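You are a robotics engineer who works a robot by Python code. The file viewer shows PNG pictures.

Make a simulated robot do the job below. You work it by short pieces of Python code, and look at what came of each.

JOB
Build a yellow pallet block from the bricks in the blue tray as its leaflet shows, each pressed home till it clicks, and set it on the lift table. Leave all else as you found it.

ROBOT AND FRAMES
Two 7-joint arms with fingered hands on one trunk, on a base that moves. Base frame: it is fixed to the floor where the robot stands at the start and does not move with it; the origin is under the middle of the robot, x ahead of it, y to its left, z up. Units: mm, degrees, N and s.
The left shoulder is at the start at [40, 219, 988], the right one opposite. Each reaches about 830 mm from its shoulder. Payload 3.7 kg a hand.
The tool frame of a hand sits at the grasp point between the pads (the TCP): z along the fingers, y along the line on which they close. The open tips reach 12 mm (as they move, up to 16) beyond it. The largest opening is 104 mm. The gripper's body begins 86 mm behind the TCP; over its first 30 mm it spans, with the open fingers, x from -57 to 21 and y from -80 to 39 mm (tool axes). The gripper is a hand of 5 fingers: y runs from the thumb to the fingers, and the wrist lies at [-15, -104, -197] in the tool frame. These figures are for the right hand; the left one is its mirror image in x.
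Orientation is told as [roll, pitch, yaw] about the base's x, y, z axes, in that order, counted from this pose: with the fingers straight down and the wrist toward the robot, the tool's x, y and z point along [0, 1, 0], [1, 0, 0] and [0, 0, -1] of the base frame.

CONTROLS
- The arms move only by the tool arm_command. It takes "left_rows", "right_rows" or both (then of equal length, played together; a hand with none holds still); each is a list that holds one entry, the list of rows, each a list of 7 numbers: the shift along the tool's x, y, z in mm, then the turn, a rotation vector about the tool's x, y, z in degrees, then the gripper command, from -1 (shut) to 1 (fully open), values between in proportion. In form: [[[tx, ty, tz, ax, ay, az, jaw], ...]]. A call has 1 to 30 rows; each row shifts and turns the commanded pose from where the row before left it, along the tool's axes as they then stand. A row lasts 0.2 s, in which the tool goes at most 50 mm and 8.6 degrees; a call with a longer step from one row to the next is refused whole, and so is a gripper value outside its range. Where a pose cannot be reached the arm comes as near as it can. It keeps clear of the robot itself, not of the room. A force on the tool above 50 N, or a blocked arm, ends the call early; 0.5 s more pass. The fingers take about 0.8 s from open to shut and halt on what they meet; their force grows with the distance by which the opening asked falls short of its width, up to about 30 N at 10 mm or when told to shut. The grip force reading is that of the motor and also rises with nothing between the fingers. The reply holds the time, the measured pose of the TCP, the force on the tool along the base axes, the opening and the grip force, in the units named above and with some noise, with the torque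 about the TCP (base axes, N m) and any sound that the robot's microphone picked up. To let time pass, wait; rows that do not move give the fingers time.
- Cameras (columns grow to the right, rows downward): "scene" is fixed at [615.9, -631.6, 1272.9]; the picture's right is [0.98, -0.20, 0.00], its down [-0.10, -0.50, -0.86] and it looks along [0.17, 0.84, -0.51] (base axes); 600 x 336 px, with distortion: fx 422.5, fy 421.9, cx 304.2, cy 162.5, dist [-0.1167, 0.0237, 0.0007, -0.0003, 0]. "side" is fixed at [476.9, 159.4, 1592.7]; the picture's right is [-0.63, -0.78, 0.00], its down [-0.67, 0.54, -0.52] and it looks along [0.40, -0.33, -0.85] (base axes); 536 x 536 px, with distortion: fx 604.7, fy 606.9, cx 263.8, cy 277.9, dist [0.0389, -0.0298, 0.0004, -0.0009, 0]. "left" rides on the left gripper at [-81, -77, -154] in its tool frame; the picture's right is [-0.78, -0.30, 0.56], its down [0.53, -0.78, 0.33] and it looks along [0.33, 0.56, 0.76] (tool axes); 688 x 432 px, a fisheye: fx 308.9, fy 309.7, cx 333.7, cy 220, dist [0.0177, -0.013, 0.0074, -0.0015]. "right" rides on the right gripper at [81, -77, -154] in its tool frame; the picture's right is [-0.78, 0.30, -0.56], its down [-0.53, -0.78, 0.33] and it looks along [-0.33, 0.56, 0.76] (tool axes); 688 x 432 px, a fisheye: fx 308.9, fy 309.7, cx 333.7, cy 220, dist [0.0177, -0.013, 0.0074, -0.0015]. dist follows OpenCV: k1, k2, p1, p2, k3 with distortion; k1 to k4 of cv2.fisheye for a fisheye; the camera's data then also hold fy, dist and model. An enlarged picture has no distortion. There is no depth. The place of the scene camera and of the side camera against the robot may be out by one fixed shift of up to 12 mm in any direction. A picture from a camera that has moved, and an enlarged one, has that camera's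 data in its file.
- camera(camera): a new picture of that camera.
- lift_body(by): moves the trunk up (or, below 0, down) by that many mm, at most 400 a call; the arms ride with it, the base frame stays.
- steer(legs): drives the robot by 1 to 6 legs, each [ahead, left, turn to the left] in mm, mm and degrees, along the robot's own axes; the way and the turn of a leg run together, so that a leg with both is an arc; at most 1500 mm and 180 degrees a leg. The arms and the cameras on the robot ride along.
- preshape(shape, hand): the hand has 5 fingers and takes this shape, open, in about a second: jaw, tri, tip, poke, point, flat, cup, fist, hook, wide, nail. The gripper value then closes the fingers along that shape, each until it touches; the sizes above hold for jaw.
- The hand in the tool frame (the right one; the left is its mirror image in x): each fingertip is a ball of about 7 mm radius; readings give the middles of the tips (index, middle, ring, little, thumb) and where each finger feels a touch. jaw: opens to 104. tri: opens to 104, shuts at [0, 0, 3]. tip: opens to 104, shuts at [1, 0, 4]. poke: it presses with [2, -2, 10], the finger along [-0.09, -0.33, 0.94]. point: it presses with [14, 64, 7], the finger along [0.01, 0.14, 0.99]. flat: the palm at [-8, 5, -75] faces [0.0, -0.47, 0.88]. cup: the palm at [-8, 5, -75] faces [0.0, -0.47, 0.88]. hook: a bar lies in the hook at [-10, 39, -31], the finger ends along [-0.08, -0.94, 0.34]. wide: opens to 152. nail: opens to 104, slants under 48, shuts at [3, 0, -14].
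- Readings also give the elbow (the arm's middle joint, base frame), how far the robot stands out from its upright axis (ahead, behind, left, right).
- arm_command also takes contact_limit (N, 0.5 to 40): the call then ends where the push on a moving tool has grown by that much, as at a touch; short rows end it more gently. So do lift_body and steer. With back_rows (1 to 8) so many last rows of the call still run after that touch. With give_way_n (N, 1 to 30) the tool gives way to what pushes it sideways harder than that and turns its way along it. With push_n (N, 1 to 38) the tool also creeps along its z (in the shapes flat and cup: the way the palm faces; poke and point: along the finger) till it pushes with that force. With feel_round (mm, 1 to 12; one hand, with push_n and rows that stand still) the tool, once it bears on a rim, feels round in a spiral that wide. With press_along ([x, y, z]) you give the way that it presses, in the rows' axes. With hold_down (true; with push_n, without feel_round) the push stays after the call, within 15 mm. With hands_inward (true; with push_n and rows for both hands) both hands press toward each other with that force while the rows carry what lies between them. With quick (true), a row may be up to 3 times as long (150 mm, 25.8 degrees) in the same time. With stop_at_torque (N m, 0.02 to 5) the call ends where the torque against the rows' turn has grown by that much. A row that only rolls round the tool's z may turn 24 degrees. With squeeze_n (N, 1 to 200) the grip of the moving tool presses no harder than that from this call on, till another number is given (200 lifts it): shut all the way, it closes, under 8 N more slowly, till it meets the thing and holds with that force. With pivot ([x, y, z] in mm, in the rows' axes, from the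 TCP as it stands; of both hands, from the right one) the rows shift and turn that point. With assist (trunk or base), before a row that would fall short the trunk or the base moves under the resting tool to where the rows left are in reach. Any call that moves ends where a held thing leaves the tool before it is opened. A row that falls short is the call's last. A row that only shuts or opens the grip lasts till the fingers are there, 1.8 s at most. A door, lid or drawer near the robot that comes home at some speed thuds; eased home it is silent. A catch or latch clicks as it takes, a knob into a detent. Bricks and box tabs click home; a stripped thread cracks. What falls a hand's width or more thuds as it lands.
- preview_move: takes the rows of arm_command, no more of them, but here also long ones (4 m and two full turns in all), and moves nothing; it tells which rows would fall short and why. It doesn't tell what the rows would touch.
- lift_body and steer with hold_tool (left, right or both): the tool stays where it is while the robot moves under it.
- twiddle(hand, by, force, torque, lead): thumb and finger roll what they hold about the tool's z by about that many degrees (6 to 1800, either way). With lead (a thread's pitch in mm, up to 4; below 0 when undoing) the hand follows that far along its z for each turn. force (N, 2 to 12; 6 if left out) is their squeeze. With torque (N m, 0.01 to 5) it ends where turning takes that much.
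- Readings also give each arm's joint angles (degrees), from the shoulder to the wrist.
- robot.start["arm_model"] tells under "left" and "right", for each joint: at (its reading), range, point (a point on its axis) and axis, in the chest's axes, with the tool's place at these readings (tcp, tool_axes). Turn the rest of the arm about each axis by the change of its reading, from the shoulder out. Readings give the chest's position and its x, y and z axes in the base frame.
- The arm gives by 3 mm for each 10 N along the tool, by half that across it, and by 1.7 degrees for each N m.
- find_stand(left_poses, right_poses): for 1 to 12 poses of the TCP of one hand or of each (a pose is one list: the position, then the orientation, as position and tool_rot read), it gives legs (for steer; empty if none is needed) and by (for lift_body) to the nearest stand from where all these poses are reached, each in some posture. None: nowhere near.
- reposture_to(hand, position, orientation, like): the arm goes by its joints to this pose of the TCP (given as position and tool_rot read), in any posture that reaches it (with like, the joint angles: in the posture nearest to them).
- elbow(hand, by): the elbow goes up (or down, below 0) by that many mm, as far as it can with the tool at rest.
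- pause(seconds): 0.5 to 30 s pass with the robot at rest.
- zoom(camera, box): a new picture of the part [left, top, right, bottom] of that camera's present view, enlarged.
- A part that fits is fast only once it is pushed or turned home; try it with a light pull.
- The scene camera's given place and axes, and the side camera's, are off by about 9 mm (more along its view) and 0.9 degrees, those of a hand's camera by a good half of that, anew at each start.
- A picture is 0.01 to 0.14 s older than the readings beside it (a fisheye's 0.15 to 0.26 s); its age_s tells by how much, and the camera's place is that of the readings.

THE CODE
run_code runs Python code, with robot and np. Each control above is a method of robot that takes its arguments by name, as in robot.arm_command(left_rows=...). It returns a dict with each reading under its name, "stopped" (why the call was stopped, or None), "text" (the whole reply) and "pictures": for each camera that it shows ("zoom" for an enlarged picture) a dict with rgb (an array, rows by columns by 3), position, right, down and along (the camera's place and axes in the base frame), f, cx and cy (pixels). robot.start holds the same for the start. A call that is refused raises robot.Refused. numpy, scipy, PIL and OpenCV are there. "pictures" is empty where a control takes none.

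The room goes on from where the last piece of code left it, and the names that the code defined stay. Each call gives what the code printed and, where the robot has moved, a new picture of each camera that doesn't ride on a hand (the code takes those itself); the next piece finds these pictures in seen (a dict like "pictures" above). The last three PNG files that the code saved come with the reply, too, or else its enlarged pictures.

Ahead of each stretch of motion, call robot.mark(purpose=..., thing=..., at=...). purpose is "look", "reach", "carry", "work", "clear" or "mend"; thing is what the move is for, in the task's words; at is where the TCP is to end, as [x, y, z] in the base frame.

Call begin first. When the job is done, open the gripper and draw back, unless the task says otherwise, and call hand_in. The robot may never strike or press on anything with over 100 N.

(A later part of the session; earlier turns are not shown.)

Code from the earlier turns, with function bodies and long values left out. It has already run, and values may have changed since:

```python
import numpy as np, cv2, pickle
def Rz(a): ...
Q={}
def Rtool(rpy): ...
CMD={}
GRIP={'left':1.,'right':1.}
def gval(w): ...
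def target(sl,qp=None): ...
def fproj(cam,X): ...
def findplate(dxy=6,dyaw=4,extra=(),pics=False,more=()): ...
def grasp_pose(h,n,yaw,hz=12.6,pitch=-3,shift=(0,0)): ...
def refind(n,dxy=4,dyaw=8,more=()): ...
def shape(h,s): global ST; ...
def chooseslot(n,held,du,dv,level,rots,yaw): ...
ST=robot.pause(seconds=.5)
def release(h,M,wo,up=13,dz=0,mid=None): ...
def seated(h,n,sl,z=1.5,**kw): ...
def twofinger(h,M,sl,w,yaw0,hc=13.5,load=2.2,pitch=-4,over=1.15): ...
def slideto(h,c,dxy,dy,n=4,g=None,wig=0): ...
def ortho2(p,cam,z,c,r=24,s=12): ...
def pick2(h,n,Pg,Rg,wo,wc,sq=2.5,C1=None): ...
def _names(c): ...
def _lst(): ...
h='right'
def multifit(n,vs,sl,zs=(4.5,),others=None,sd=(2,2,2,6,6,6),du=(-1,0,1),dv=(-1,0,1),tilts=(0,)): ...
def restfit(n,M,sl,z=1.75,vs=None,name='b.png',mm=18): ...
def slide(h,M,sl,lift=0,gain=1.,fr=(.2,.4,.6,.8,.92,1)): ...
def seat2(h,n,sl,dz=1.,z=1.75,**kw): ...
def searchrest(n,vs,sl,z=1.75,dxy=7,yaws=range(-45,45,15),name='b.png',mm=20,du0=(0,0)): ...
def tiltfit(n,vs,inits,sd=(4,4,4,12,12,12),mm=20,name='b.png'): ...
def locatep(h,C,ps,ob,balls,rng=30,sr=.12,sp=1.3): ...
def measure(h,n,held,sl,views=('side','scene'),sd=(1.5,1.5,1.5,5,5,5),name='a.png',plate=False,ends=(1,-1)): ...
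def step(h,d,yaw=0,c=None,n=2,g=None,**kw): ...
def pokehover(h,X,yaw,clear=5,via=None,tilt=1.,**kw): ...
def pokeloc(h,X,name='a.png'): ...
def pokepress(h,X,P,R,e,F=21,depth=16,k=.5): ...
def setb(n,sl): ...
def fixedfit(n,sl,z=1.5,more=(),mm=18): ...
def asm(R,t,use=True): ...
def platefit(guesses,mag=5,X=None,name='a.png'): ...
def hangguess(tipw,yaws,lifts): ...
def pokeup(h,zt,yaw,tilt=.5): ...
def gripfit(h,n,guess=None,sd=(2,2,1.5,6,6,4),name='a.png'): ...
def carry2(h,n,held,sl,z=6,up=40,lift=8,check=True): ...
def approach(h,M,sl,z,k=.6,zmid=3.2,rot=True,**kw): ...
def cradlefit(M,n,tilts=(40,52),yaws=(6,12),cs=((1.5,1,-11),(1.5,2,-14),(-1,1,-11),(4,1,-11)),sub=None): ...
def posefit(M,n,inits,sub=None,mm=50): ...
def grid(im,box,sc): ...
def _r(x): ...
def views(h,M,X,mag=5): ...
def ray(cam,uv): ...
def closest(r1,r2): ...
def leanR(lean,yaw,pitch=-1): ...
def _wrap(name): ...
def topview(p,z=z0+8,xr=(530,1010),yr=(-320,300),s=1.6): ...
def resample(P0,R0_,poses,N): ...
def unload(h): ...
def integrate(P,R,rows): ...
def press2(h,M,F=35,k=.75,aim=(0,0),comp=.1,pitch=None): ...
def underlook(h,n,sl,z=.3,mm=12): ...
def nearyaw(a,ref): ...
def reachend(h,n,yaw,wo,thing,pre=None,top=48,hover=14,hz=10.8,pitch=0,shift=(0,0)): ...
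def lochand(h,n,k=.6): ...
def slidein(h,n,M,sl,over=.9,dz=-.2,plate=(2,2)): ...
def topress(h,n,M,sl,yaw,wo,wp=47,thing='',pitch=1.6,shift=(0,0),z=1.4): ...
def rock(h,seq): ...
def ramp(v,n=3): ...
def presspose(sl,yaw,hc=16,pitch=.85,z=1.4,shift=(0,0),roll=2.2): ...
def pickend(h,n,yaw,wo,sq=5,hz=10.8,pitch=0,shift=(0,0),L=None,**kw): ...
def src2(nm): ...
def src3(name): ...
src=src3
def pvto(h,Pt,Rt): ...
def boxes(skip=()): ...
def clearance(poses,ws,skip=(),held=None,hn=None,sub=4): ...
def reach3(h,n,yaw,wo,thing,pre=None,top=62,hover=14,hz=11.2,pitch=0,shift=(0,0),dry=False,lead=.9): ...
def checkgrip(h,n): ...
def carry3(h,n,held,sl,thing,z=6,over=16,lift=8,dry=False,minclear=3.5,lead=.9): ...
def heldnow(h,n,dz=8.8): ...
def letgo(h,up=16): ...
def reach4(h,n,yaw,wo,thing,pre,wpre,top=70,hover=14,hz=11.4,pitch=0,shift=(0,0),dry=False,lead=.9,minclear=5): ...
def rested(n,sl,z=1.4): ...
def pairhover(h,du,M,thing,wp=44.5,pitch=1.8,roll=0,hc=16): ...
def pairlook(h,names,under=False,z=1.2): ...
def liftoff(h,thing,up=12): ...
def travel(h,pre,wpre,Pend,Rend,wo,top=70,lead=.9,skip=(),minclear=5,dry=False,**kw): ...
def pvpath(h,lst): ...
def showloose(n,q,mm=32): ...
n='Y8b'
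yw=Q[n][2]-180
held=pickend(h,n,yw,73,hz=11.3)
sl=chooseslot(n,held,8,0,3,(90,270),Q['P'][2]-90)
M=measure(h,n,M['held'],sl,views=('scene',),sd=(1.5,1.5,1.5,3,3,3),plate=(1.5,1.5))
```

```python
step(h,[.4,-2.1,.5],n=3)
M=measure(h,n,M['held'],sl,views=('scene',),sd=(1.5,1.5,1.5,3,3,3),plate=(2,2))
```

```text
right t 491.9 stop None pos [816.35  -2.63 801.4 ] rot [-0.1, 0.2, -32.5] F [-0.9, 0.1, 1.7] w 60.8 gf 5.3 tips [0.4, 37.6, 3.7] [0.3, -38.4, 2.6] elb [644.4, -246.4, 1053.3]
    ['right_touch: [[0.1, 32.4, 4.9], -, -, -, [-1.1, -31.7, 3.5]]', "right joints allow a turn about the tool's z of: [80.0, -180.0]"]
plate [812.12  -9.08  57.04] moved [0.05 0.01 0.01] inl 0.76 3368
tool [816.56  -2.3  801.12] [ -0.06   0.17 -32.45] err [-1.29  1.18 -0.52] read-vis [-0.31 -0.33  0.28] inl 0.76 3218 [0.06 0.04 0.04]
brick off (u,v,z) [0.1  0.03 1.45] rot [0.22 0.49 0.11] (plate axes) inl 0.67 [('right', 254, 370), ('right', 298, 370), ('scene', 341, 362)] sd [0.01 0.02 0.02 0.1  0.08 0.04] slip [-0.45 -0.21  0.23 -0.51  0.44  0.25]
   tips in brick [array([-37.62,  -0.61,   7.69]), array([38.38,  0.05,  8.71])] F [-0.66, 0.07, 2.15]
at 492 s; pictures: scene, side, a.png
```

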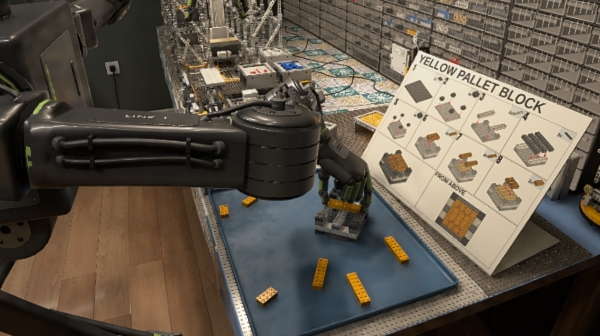

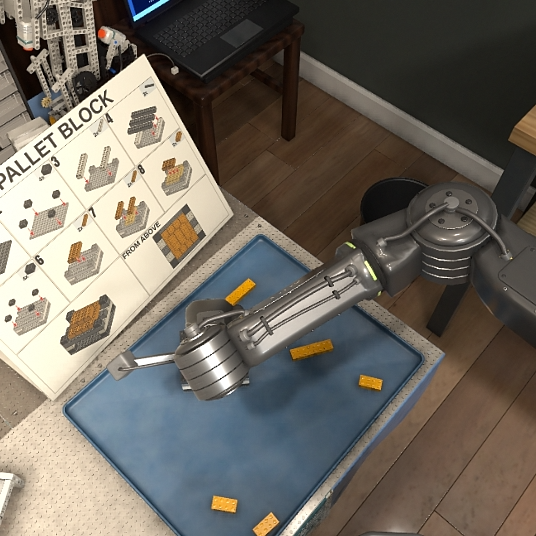

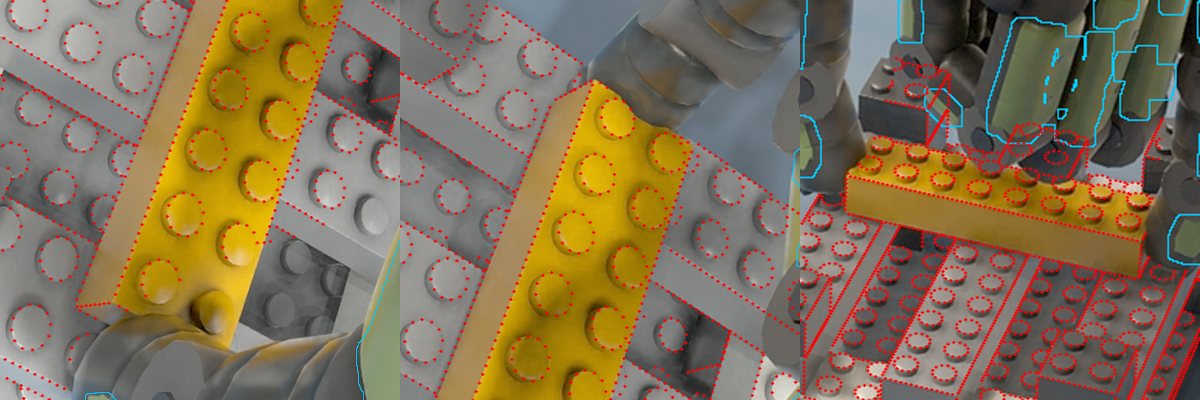

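```python
M=topress(h,n,M,sl,Q['P'][2]-90,73,wp=28.5,thing='first yellow 2x8 brick',pitch=1.8,shift=(-2,0))
```

```text
right t 494.9 stop None pos [814.94  -4.42 814.5 ] rot [2.0, 1.7, -32.9] F [-0.4, -0.4, -0.4] w 31.1 gf 0.1 tips [-0.2, 20.7, 3.5] [0.0, -23.4, 2.9] elb [645.9, -255.1, 1061.8]
    ["right joints allow a turn about the tool's z of: [90.0, -190.0]"]
plate [812.11  -9.06  57.07] moved [-0.01  0.02  0.04] inl 0.8 3797
tool [814.34  -4.07 817.08] [  1.99   1.73 -32.84] err [-1.98  1.19 -1.73] read-vis [ 0.5  -0.65 -2.68] inl 0.75 4258 [0.06 0.05 0.04]
brick off (u,v,z) [-0.07 -0.01  1.5 ] rot [0.12 1.   0.05] (plate axes) inl 0.72 [('right', 270, 362), ('right', 269, 362), ('scene', 353, 362)] sd [0.01 0.02 0.03 0.11 0.09 0.04] slip [ 2.02 -1.08  1.84 -0.57  0.58 -0.04]
   tips in brick [array([-20.36,   3.35,  22.17]), array([22.38,  3.37, 24.88])] F [0.11, 0.45, 0.14]
at 496 s; pictures: scene, side, a.png
```

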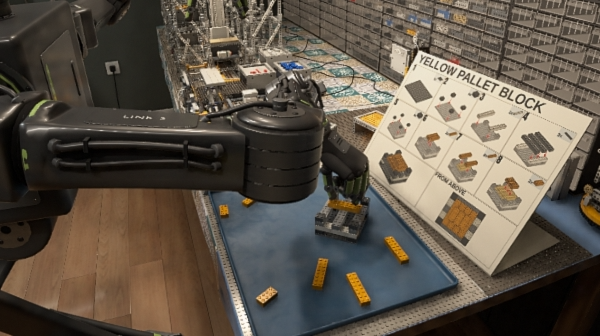

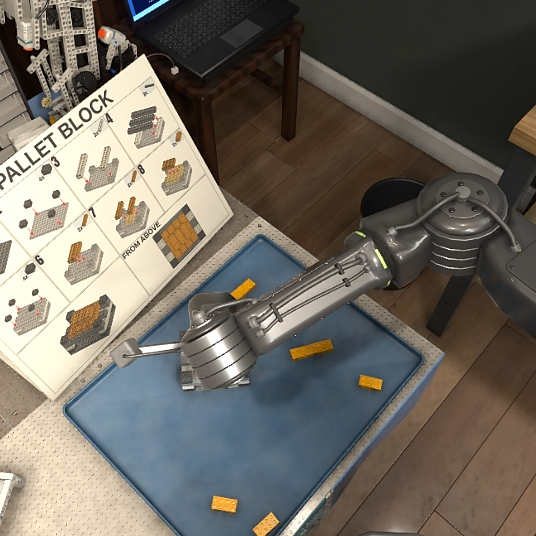

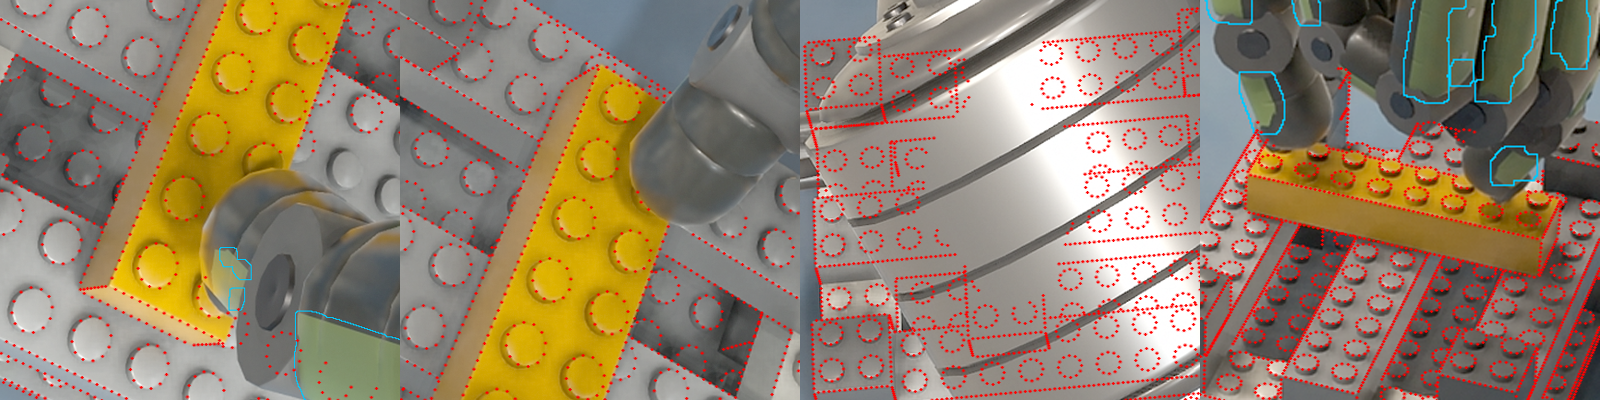

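```python
ok=press2(h,M,39,k=.7,aim=(-2.2,-.3),pitch=1.8); print(ok)
M2=underlook(h,n,sl,z=.4)
```

```text
>>> arm_command heard: click
right t 497.9 stop None pos [817.64  -3.92 810.1 ] rot [1.4, 0.0, -33.0] F [0.1, -1.3, 42.0] w 29.6 gf 0.1 tips [0.2, 20.2, 3.8] [0.1, -22.9, 3.2] elb [645.3, -248.5, 1052.8]
    ['right_touch: [[2.3, 22.1, 12.3], -, -, -, [1.6, -24.6, 11.9]]', "right joints allow a turn about the tool's z of: [80.0, -90.0]", 'heard: click']
F uvz [-1.04 -0.79 42.  ] T [-0.36 -0.1   0.06]
True
plate [812.08  -9.05  57.07] moved [-0.03  0.01 -0.01] inl 0.8 3399
tool [816.64  -4.17 810.13] [  1.47   0.05 -33.03] err [-1.01 -0.25  0.03] read-vis [ 1.01  0.25 -0.03] inl 0.77 3976 [0.06 0.05 0.04]
brick off (u,v,z) [-0.04 -0.02 -0.01] rot [0.1  0.08 0.03] (plate axes) inl 0.69 [('right', 206, 282), ('right', 213, 282), ('scene', 274, 279)] sd [0.02 0.03 0.03 0.13 0.1  0.04] slip [ 1.02  0.17 -0.45 -0.13  0.09  0.11]
   tips in brick [array([-21.32,   1.16,  18.04]), array([21.78,  1.18, 18.6 ])] F None
at 498 s; pictures: scene, side, a.png, b.png
```

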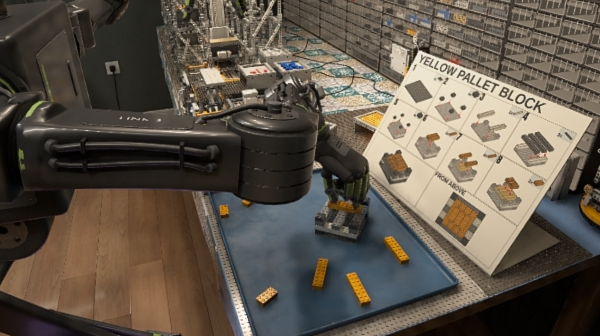

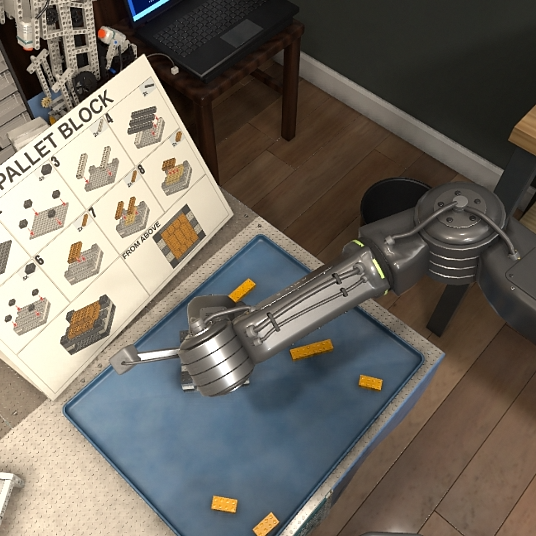

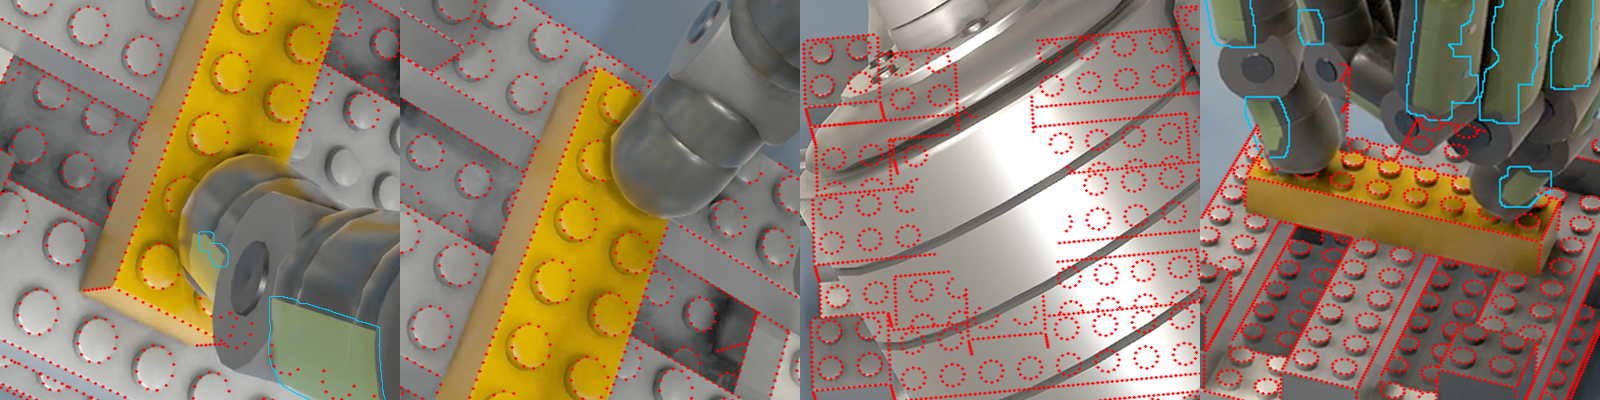

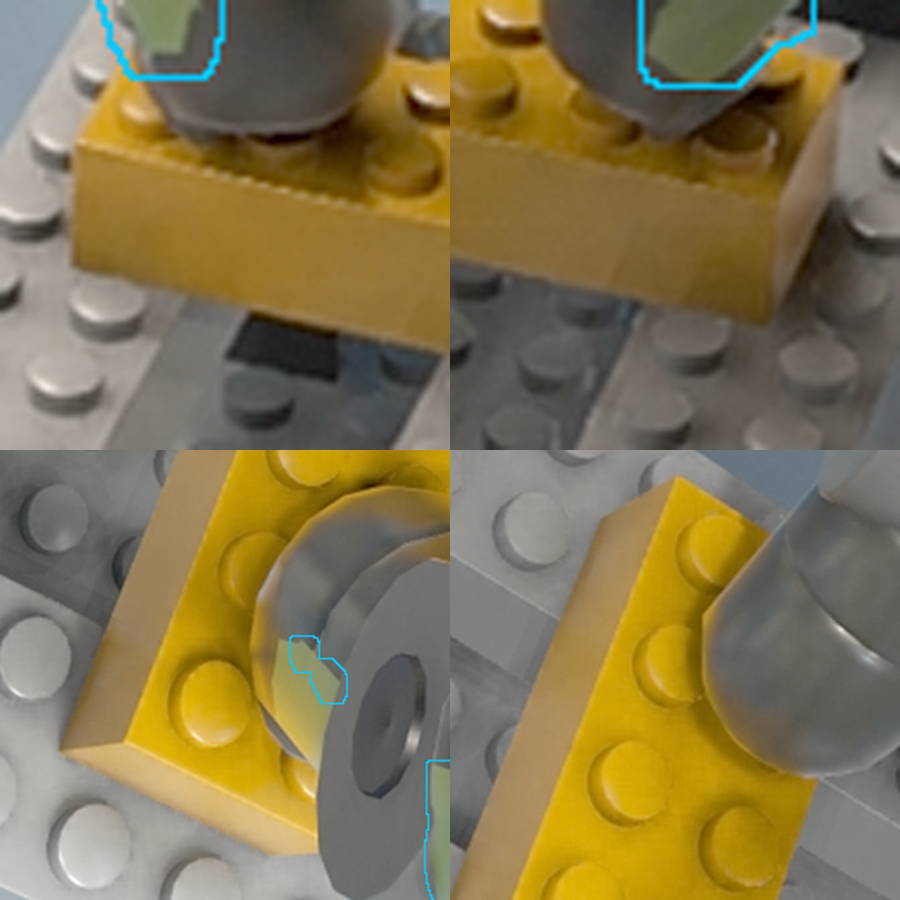

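```python
setb(n,sl)
for nm in ('tri','ray','closest','backp','fproj'): print(src(nm)[1])
from scipy.optimize import least_squares
def tri2(a,b_):
    return least_squares(lambda X:np.r_[np.array(fproj('scene',X))-a,np.array(fproj('side',X))-b_],[1000.,0,900.]).x
TR=tri2((591,112),(146,54)); BR=tri2((491,275),(233,214)); BL=tri2((360,161),(53,400)); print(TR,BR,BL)
nl_=np.cross(TR-BR,BL-BR); nl_/=np.linalg.norm(nl_); nl_*=-np.sign(nl_[0]); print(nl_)
LEAF=(BR,nl_)
for m in ['Y8a','Y8c']:
    Pg,Rg=grasp_pose(h,m,Q[m][2]-180,hz=11,pitch=0); print(m,[(np.round(Pg+Rg@v_),round((Pg+Rg@v_-BR)@nl_)) for v_ in ([81,-77,-154],[0,50,0],[24,65,-60])])
```

```text
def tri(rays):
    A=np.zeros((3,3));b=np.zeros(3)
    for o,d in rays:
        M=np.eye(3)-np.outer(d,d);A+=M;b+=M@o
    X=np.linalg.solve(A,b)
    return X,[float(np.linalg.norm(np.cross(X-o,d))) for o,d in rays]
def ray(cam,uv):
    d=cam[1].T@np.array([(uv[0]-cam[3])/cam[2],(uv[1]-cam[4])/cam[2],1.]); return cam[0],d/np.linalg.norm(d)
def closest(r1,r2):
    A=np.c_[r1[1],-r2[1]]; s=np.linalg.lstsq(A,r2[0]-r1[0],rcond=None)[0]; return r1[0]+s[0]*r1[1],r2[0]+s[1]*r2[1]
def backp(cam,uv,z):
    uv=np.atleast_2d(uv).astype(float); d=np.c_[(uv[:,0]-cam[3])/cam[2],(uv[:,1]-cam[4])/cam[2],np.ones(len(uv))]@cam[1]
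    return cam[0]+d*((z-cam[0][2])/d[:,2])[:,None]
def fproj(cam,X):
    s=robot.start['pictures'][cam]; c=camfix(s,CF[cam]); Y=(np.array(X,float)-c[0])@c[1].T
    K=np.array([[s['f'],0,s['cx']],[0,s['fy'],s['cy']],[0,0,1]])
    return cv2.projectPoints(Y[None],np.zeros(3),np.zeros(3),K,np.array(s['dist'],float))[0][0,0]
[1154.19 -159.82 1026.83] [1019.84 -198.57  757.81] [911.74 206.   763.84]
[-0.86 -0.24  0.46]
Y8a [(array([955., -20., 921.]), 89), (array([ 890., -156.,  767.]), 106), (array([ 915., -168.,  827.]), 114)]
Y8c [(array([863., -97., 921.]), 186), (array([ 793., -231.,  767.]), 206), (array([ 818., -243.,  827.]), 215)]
at 498 s; pictures: none, as the robot has not moved
```

```python
def offandreach(h,n,yw,wo,thing,prev,hz=11.2,shift=(0,0),**kw):
    liftoff(h,prev); q0=Q['P'].copy(); findplate(6,3)
    assert abs(ST[h+'_contact_force'][2])<2.5 and 'right_touch' not in ST and np.linalg.norm((Q['P']-q0)[:2])<4
    refind(n,1.5,1.5); P,R=CMD[h]
    reach4(h,n,yw,wo,thing,[(P+[0,0,6],R)],(GRIP[h]+1)*52,hz=hz,shift=shift,**kw)
    return lochand(h,n)
n='Y8a'; yw=Q[n][2]-180
C1=offandreach(h,n,yw,73,'second yellow 2x8 brick','first yellow 2x8 brick',top=78)
```

```text
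right t 499.0 stop None pos [816.44  -3.92 819.5 ] rot [0.0, 1.8, -33.0] F [-0.2, 1.0, 0.0] w 26.5 gf 0.0 tips [-0.2, 21.2, 5.4] [-0.9, -22.2, 2.4] elb [647.2, -252.4, 1061.7]
    ["right joints allow a turn about the tool's z of: [80.0, -180.0]"]
plate [812.06  -9.03  57.08] moved [-0.02  0.03  0.02] inl 0.82 4005
Y8a [ 883.85 -106.27   96.85] moved [-0.01  0.04 -0.05] 0.86 686
clear [(17.8, 'Y8b'), (24.0, 'Y8b'), (29.0, 'Y8b'), (28.4, 'Y8b'), (26.7, 'Y8b'), (29.7, 'Y8b'), (32.5, 'G2'), (35.4, 'G2'), (34.4, 'G2')]
right t 501.4 stop None pos [ 884.85 -105.68  779.  ] rot [-0.1, 0.0, -83.1] F [-0.5, 0.0, -0.2] w 73.3 gf 0.1 tips [0.1, 43.0, 3.9] [0.1, -44.6, 3.2] elb [641.4, -215.1, 1035.5]
    ["right joints allow a turn about the tool's z of: [20.0, -120.0]"]
tool [ 884.35 -104.42  780.44] [ -0.16   0.01 -83.12] err [ 0.5   1.85 -1.09] inl 0.75 [] [ 11 -10] reading-vision [ 0.5  -1.06 -1.15]
tips in brick [array([-41.22,  -0.82,  20.21]), array([46.38, -0.78, 20.92])]
at 502 s; pictures: scene, side, a.png
```

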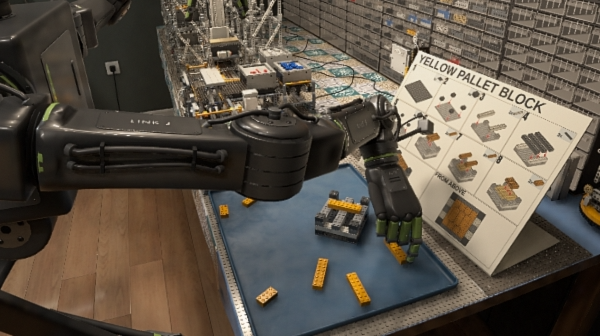

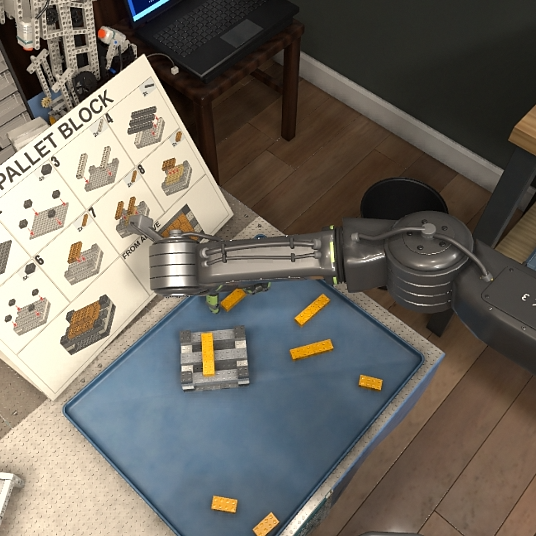

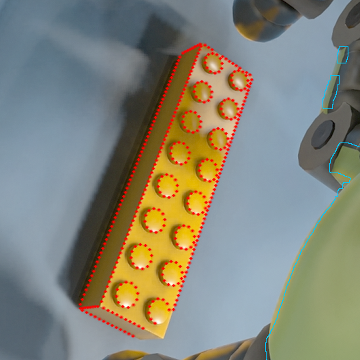

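```python
held=pickend(h,n,yw,73,hz=11.5); print(held[1])
assert ST[h+'_gripper_force']>3.5 and 58<ST[h+'_gripper_width']<68
sl=chooseslot(n,held,-8,0,3,(90,270),Q['P'][2]-90)
carry3(h,n,held,(sl[0],sl[1]+[-3.5,0,0]),'second yellow 2x8 brick',over=26,z=6.5,minclear=2.5)
M=measure(h,n,(held[0],held[1]),sl,sd=(2,2,2,6,6,6),plate=(2,2))
```

```text
right t 504.1 stop None pos [ 882.85 -104.79  768.69] rot [-0.1, 0.0, -83.1] F [-0.7, 1.6, 1.4] w 60.5 gf 5.0 tips [0.1, 38.6, 4.0] [0.3, -37.7, 2.5] elb [638.2, -213.8, 1028.8]
    ['left_mean force: [-0.05, 0.02, 0.0]', 'right_mean force: [-0.14, 0.23, 1.9]', 'right_touch: [[1.0, 35.0, 6.0], -, -, -, [0.4, -33.6, 5.5]]', "right joints allow a turn about the tool's z of: [20.0, -120.0]"]
right t 504.6 stop None pos [ 882.95 -104.89  768.8 ] rot [0.0, 0.0, -83.1] F [0.1, -0.6, 2.6] w 59.9 gf 4.8 tips [0.1, 38.6, 4.0] [0.4, -36.7, 3.4] elb [638.2, -213.8, 1028.8]
    ['left_mean force: [0.34, -0.1, 0.15]', 'right_mean force: [0.02, -0.33, 2.47]', 'right_touch: [[0.2, 33.9, 5.0], -, -, -, [0.3, -34.2, 5.6]]']
[ 0.25  0.95 12.5 ]
clear [(37.0, 'G2'), (35.2, 'G2'), (26.1, 'D5'), (19.9, 'D5'), (20.6, 'D5'), (19.2, 'D5'), (12.2, 'Y8b'), (3.7, 'Y8b'), (3.5, 'Y8b')]
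right t 507.3 stop None pos [803.06 -20.13 806.8 ] rot [-0.2, 0.0, -32.7] F [0.2, -0.6, -0.6] w 60.3 gf 4.9 tips [-0.3, 37.0, 4.2] [0.4, -36.7, 3.4] elb [647.8, -264.8, 1058.5]
    ['right_touch: [[0.0, 32.2, 4.1], -, -, -, [0.2, -31.3, 3.3]]', "right joints allow a turn about the tool's z of: [110.0, -90.0]"]
plate [812.11  -9.01  57.02] moved [ 0.05  0.01 -0.07] inl 0.78 3535
tool [802.42 -19.38 807.42] [ -0.22  -0.02 -32.77] err [-2.46 -1.01  0.09] read-vis [ 0.24 -0.65 -0.82] inl 0.73 3294 [0.06 0.05 0.04]
brick off (u,v,z) [-4.84  1.88  7.02] rot [-0.17  0.64  0.31] (plate axes) inl 0.73 [('right', 253, 366), ('right', 298, 366), ('scene', 312, 345)] sd [0.01 0.02 0.03 0.1  0.08 0.04] slip [ 0.22  1.01  0.43 -0.43  0.06  0.19]
   tips in brick [array([-36.41,   1.6 ,   7.75]), array([37.28,  0.78,  8.76])] F [0.2, 0.1, 0.06]
at 508 s; pictures: scene, side, a.png
```

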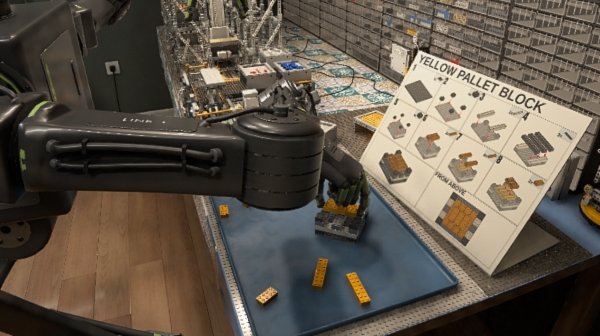

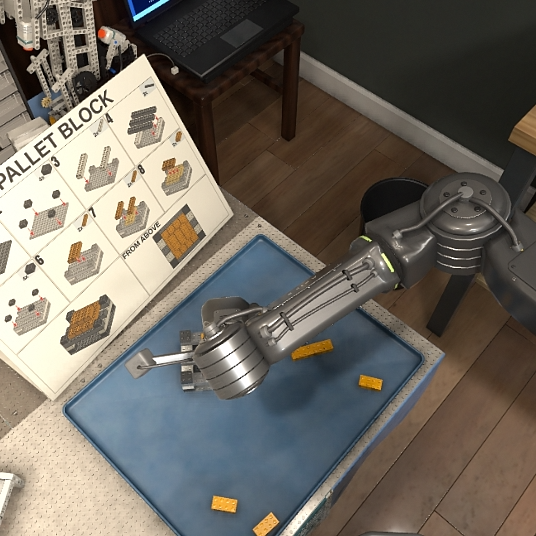

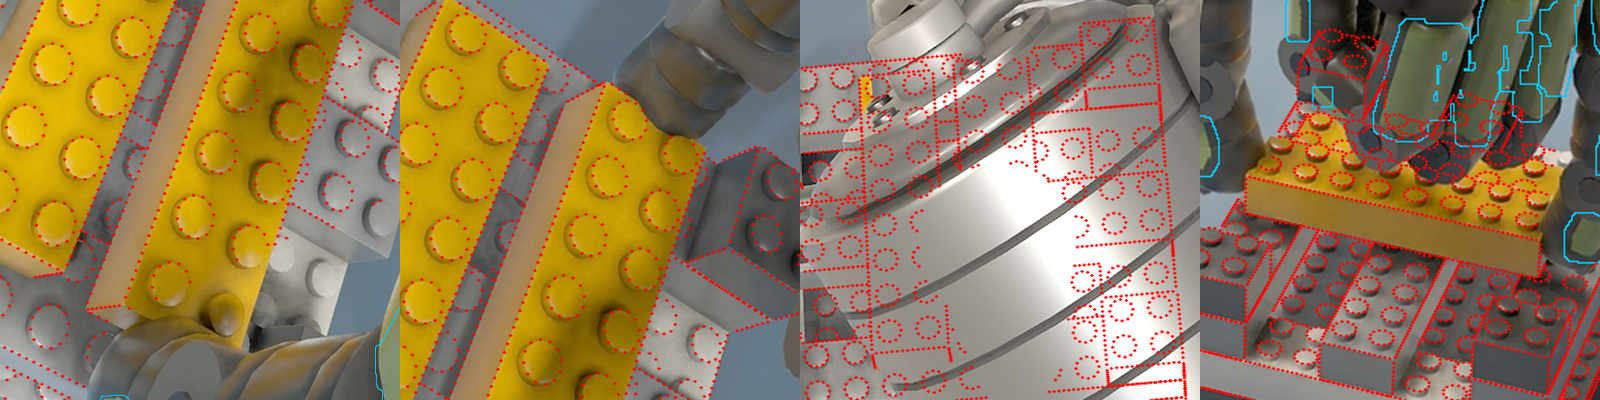

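```python
r=approach(h,M,(sl[0],sl[1]+[-.3,0,0]),.6,k=.7)
M=measure(h,n,M['held'],sl,views=('scene',),sd=(1.5,1.5,1.5,3,3,3),plate=(2,2))
```

```text
right t 508.9 stop None pos [806.36 -18.03 801.9 ] rot [0.7, 0.3, -32.8] F [1.2, 0.3, 1.0] w 58.8 gf 4.8 tips [-0.3, 37.0, 4.2] [0.4, -36.7, 3.4] elb [645.1, -264.2, 1051.6]
    ['right_touch: [[0.0, 33.7, 4.0], -, -, -, [0.2, -31.3, 3.1]]', "right joints allow a turn about the tool's z of: [100.0, -90.0]"]
plate [812.11  -9.03  57.01] moved [-0.01 -0.02 -0.01] inl 0.78 3392
tool [805.38 -16.83 801.28] [  0.62   0.25 -32.75] err [-1.04 -0.1   0.29] read-vis [ 0.88 -1.51  0.43] inl 0.71 3443 [0.06 0.04 0.04]
brick off (u,v,z) [-0.29  0.75  1.65] rot [-0.02 -0.87  0.07] (plate axes) inl 0.75 [('right', 213, 301), ('right', 239, 301), ('scene', 300, 343)] sd [0.01 0.02 0.03 0.1  0.08 0.04] slip [ 0.36  0.4   0.75  0.5  -0.47 -0.27]
   tips in brick [array([-36.34,   1.94,   6.95]), array([37.76,  0.75,  8.71])] F [0.28, 0.4, 1.47]
at 509 s; pictures: scene, side, a.png
```

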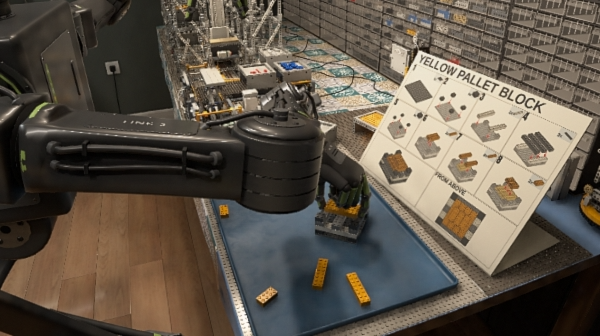

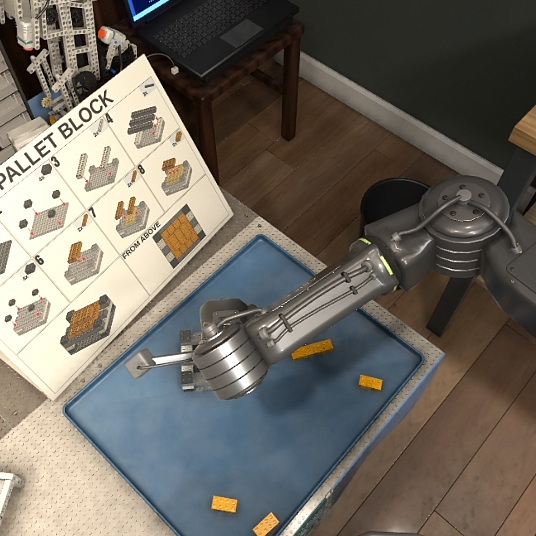

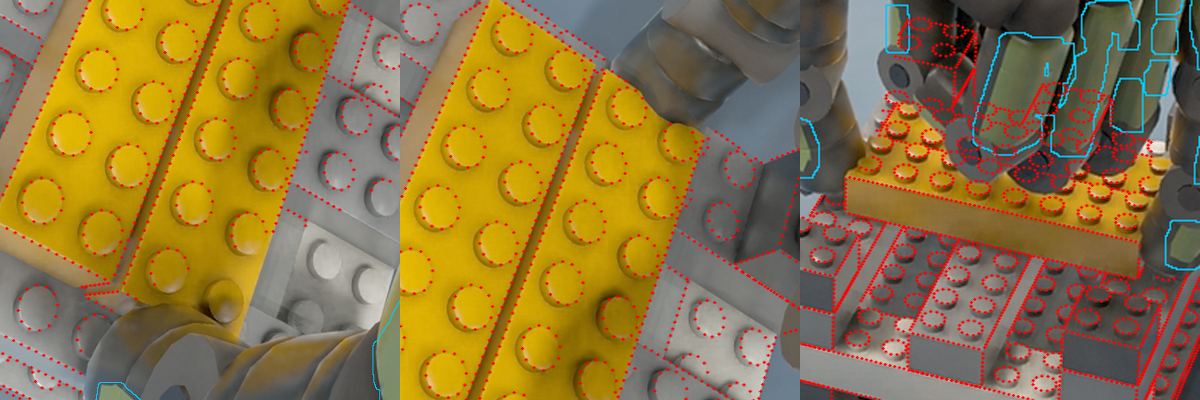

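```python
step(h,[.6,-1.3,-.2],n=2)
M=measure(h,n,M['held'],sl,views=('scene',),sd=(1.5,1.5,1.5,3,3,3),plate=(2,2))
```

```text
right t 510.2 stop None pos [806.46 -16.83 800.9 ] rot [0.6, 0.3, -32.8] F [-1.6, 0.3, 3.2] w 58.9 gf 5.1 tips [-0.3, 37.0, 4.2] [1.1, -37.1, 2.8] elb [645.1, -264.2, 1051.6]
    ['right_touch: [[-0.7, 33.5, 5.0], -, -, -, [-0.5, -32.0, 3.8]]', "right joints allow a turn about the tool's z of: [100.0, -90.0]"]
plate [812.08  -8.93  56.89] moved [-0.02  0.1  -0.11] inl 0.78 3325
tool [806.81 -16.8  800.74] [  0.57   0.25 -32.8 ] err [-1.02  0.13 -0.04] read-vis [-0.45 -0.03  0.16] inl 0.69 3371 [0.06 0.04 0.04]
brick off (u,v,z) [ 0.17 -0.04  1.4 ] rot [ 0.19 -1.02  0.03] (plate axes) inl 0.76 [('right', 208, 297), ('right', 231, 297), ('scene', 311, 349)] sd [0.01 0.02 0.03 0.1  0.09 0.04] slip [-0.54  0.03  0.3   0.28  0.08 -0.09]
   tips in brick [array([-36.8,   1.6,   6.8]), array([37.3 ,  0.54,  8.26])] F [-0.5, 0.38, 2.68]
at 511 s; pictures: scene, side, a.png
```

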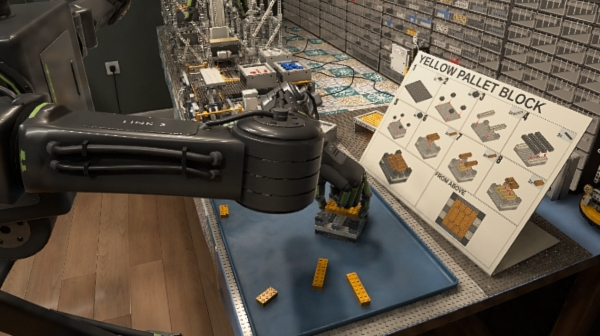

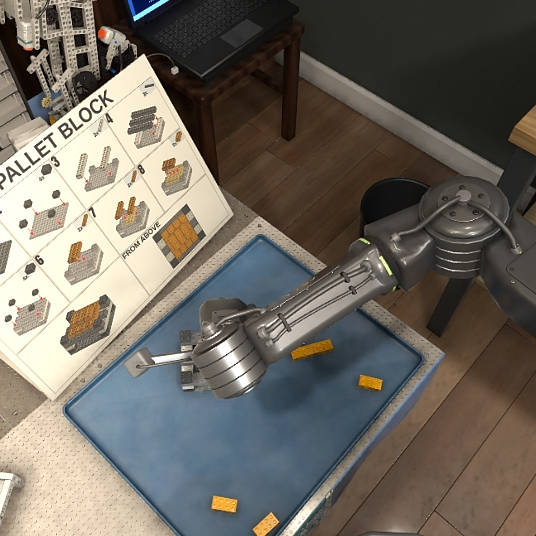

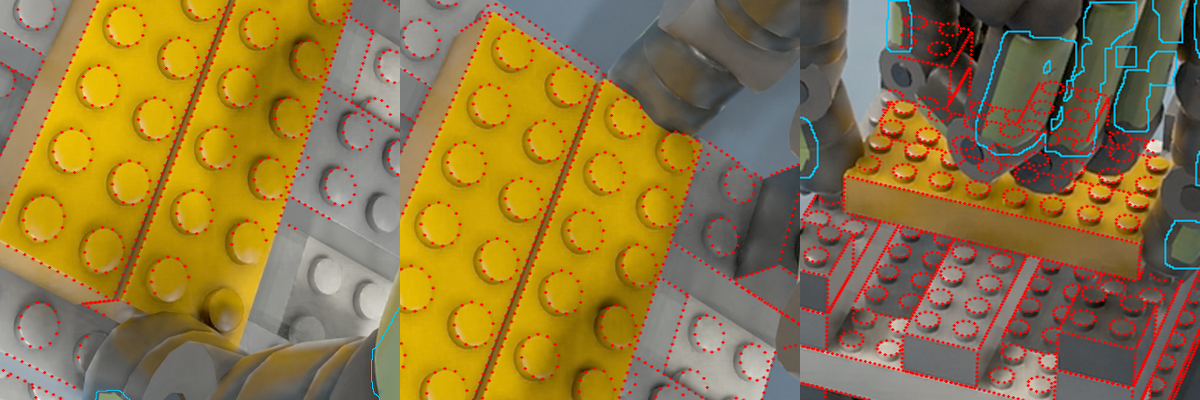

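```python
def presspose(sl,yaw,hc=16,pitch=.85,z=1.4,shift=(0,0)):
    Rt=Rz(yaw)@Rtool([0,pitch,0]); return target(sl)[1]+Rz(Q['P'][2])@np.r_[shift,z+9.6+hc]-Rt@[.2,-.3,3.5],Rt
M=topress(h,n,M,sl,Q['P'][2]-90,73,wp=28.5,thing='second yellow 2x8 brick',pitch=1.8,shift=(-2,0))
```

```text
right t 513.2 stop None pos [806.05 -17.43 819.  ] rot [0.1, 1.7, -32.9] F [-0.3, -0.5, 1.4] w 32.3 gf 0.0 tips [0.7, 22.6, 4.0] [0.2, -24.2, 2.7] elb [644.4, -268.6, 1060.3]
    ["right joints allow a turn about the tool's z of: [90.0, -190.0]"]
plate [812.06  -8.94  56.92] moved [-0.02 -0.01  0.03] inl 0.79 3861
tool [806.65 -17.42 818.78] [ -0.03   1.64 -32.73] err [-0.82  0.36 -0.04] read-vis [-0.6  -0.01  0.22] inl 0.74 4588 [0.06 0.05 0.03]
brick off (u,v,z) [ 0.13 -0.02  1.46] rot [ 0.14 -0.97  0.03] (plate axes) inl 0.74 [('right', 231, 296), ('right', 200, 296), ('scene', 377, 385)] sd [0.01 0.02 0.02 0.13 0.1  0.04] slip [ 0.82 -0.3   0.1   1.   -0.29 -0.32]
   tips in brick [array([-20.98,   1.56,  24.27]), array([21.68,  1.26, 26.48])] F [-0.19, -0.23, 0.1]
at 514 s; pictures: scene, side, a.png
```

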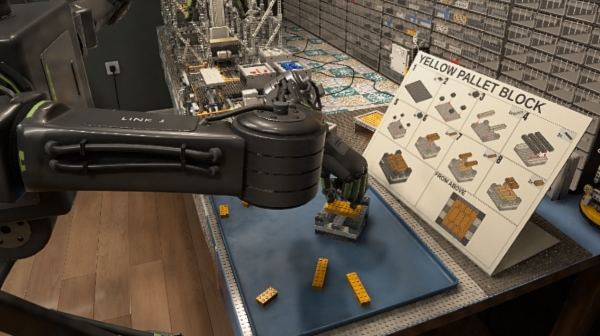

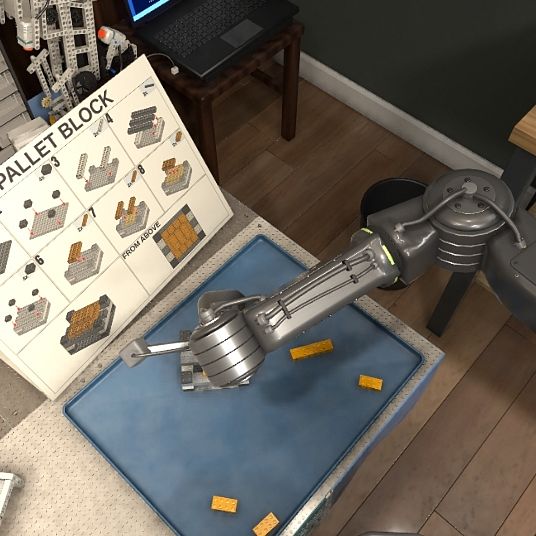

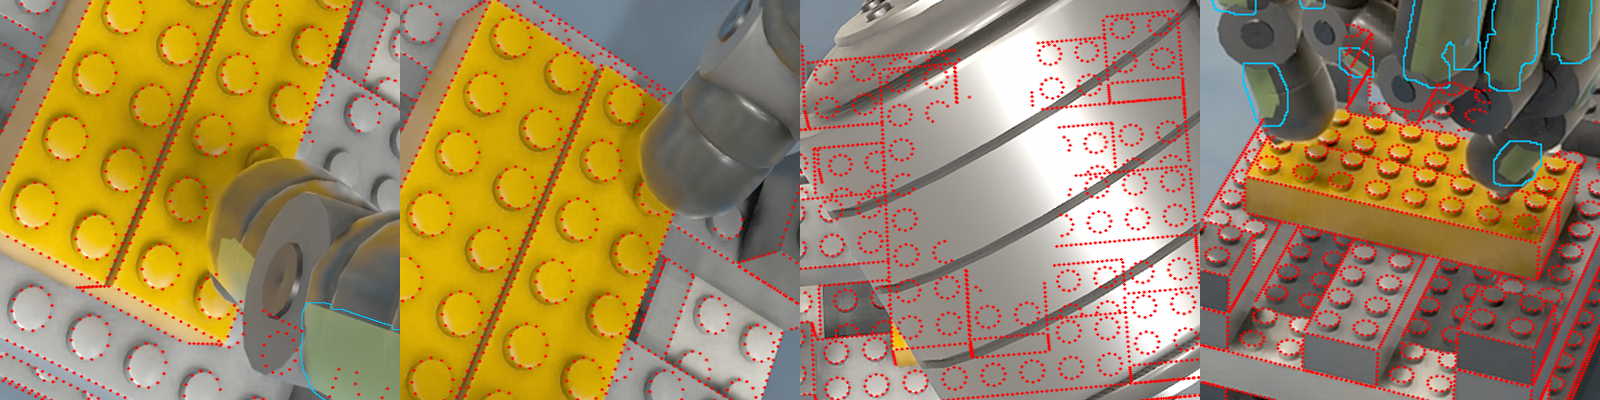

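```python
ok=press2(h,M,39,k=.7,aim=(-2.2,-.3)); print(ok)
M2=underlook(h,n,sl,z=.4)
```

```text
>>> arm_command heard: click
right t 516.3 stop None pos [808.66 -19.43 810.61] rot [1.5, 0.4, -32.8] F [-0.7, -0.8, 42.6] w 32.4 gf 10.2 tips [0.9, 20.8, 3.1] [1.6, -22.5, 1.8] elb [646.4, -267.2, 1053.4]
    ['right_touch: [[2.9, 22.2, 11.0], -, -, -, [3.1, -24.1, 11.2]]', "right joints allow a turn about the tool's z of: [90.0, -90.0]", 'heard: click']
F uvz [-1.05  0.15 42.6 ] T [-0.02 -0.13 -0.11]
True
plate [812.03  -8.96  56.91] moved [-0.02 -0.02 -0.01] inl 0.82 3512
tool [807.73 -18.29 809.77] [  1.49   0.31 -32.74] err [-0.92  1.14 -0.84] read-vis [ 0.92 -1.14  0.84] inl 0.73 4344 [0.05 0.05 0.03]
brick off (u,v,z) [ 0.06 -0.05 -0.06] rot [ 0.02 -0.52  0.13] (plate axes) inl 0.69 [('right', 131, 182), ('right', 107, 182), ('scene', 277, 287)] sd [0.02 0.03 0.03 0.16 0.13 0.06] slip [ 0.97 -1.15  0.39  0.47 -0.23  0.12]
   tips in brick [array([-22.2 ,   0.99,  18.32]), array([21.09,  0.48, 19.86])] F None
at 516 s; pictures: scene, side, a.png, b.png
```

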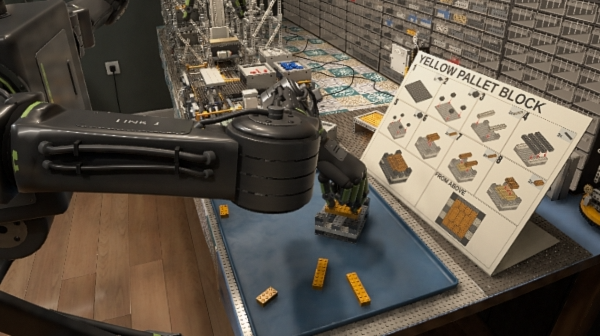

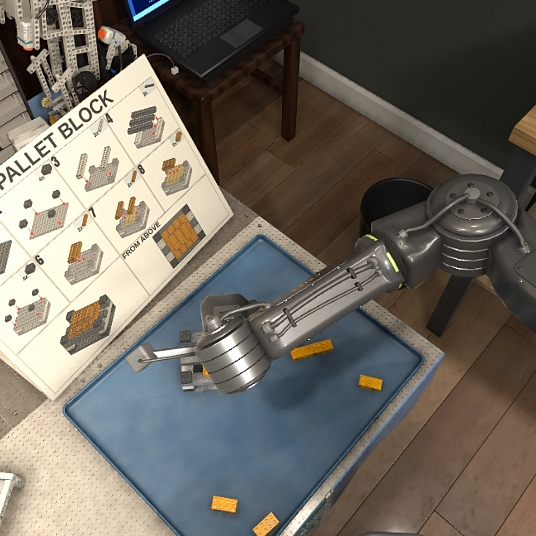

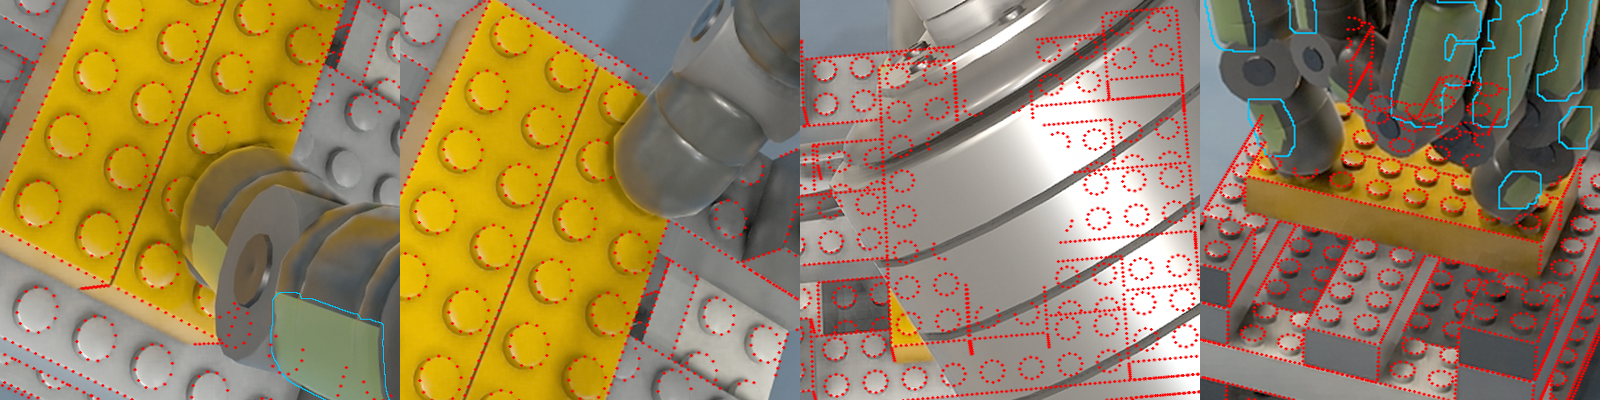

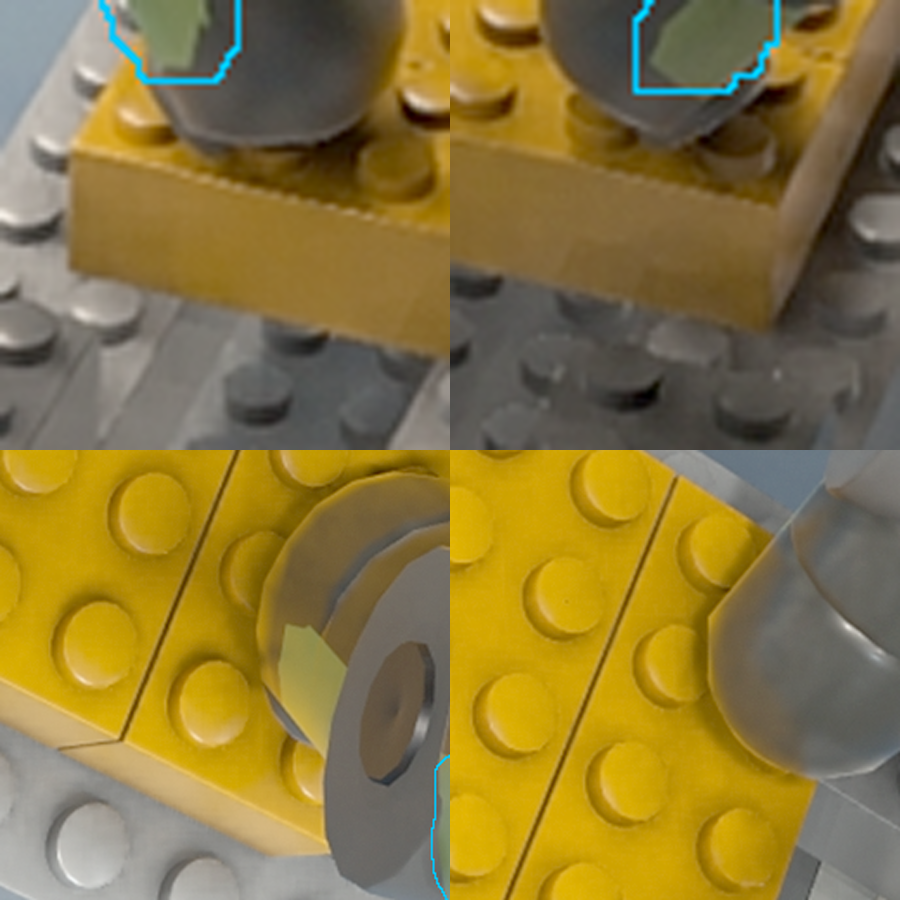

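```python
setb(n,sl); GRIP[h]=gval(32.5)
n='Y8c'; yw=Q[n][2]-180
C1=offandreach(h,n,yw,71.5,'third yellow 2x8 brick','second yellow 2x8 brick',top=78,shift=(-.8,-1.2),hover=15)
```

```text
right t 517.4 stop None pos [806.65 -20.52 822.11] rot [-0.2, 1.8, -33.2] F [-0.3, 0.3, 0.3] w 32.7 gf 0.0 tips [-0.7, 23.1, 3.9] [0.2, -23.8, 2.8] elb [646.8, -267.0, 1066.2]
    ["right joints allow a turn about the tool's z of: [100.0, -190.0]"]
plate [812.03  -8.95  56.92] moved [-0.01  0.01  0.01] inl 0.82 4204
Y8c [ 788.96 -180.7    94.84] moved [ 0.01 -0.    0.03] 0.94 439
clear [(18.3, 'Y8a'), (24.1, 'D5'), (29.4, 'D8'), (34.8, 'D8'), (42.5, 'D5'), (51.2, 'Y8d'), (39.0, 'Y8d'), (32.0, 'Y8d'), (29.6, 'Y8d')]
right t 520.0 stop None pos [ 786.01 -179.56  780.98] rot [0.0, 0.2, -85.1] F [0.5, 0.9, 0.7] w 72.7 gf 0.1 tips [-0.1, 42.6, 3.0] [0.5, -43.4, 3.5] elb [632.0, -332.4, 1077.5]
    ["right joints allow a turn about the tool's z of: [30.0, -130.0]"]
tool [ 786.88 -178.97  781.78] [ -0.14   0.21 -85.07] err [-0.82  1.03 -0.75] inl 0.72 [] [  1 -10] reading-vision [ 0.43 -1.19 -0.9 ]
tips in brick [array([-40.69,   1.97,  22.29]), array([45.31,  1.5 , 22.11])]
at 521 s; pictures: scene, side, a.png
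```

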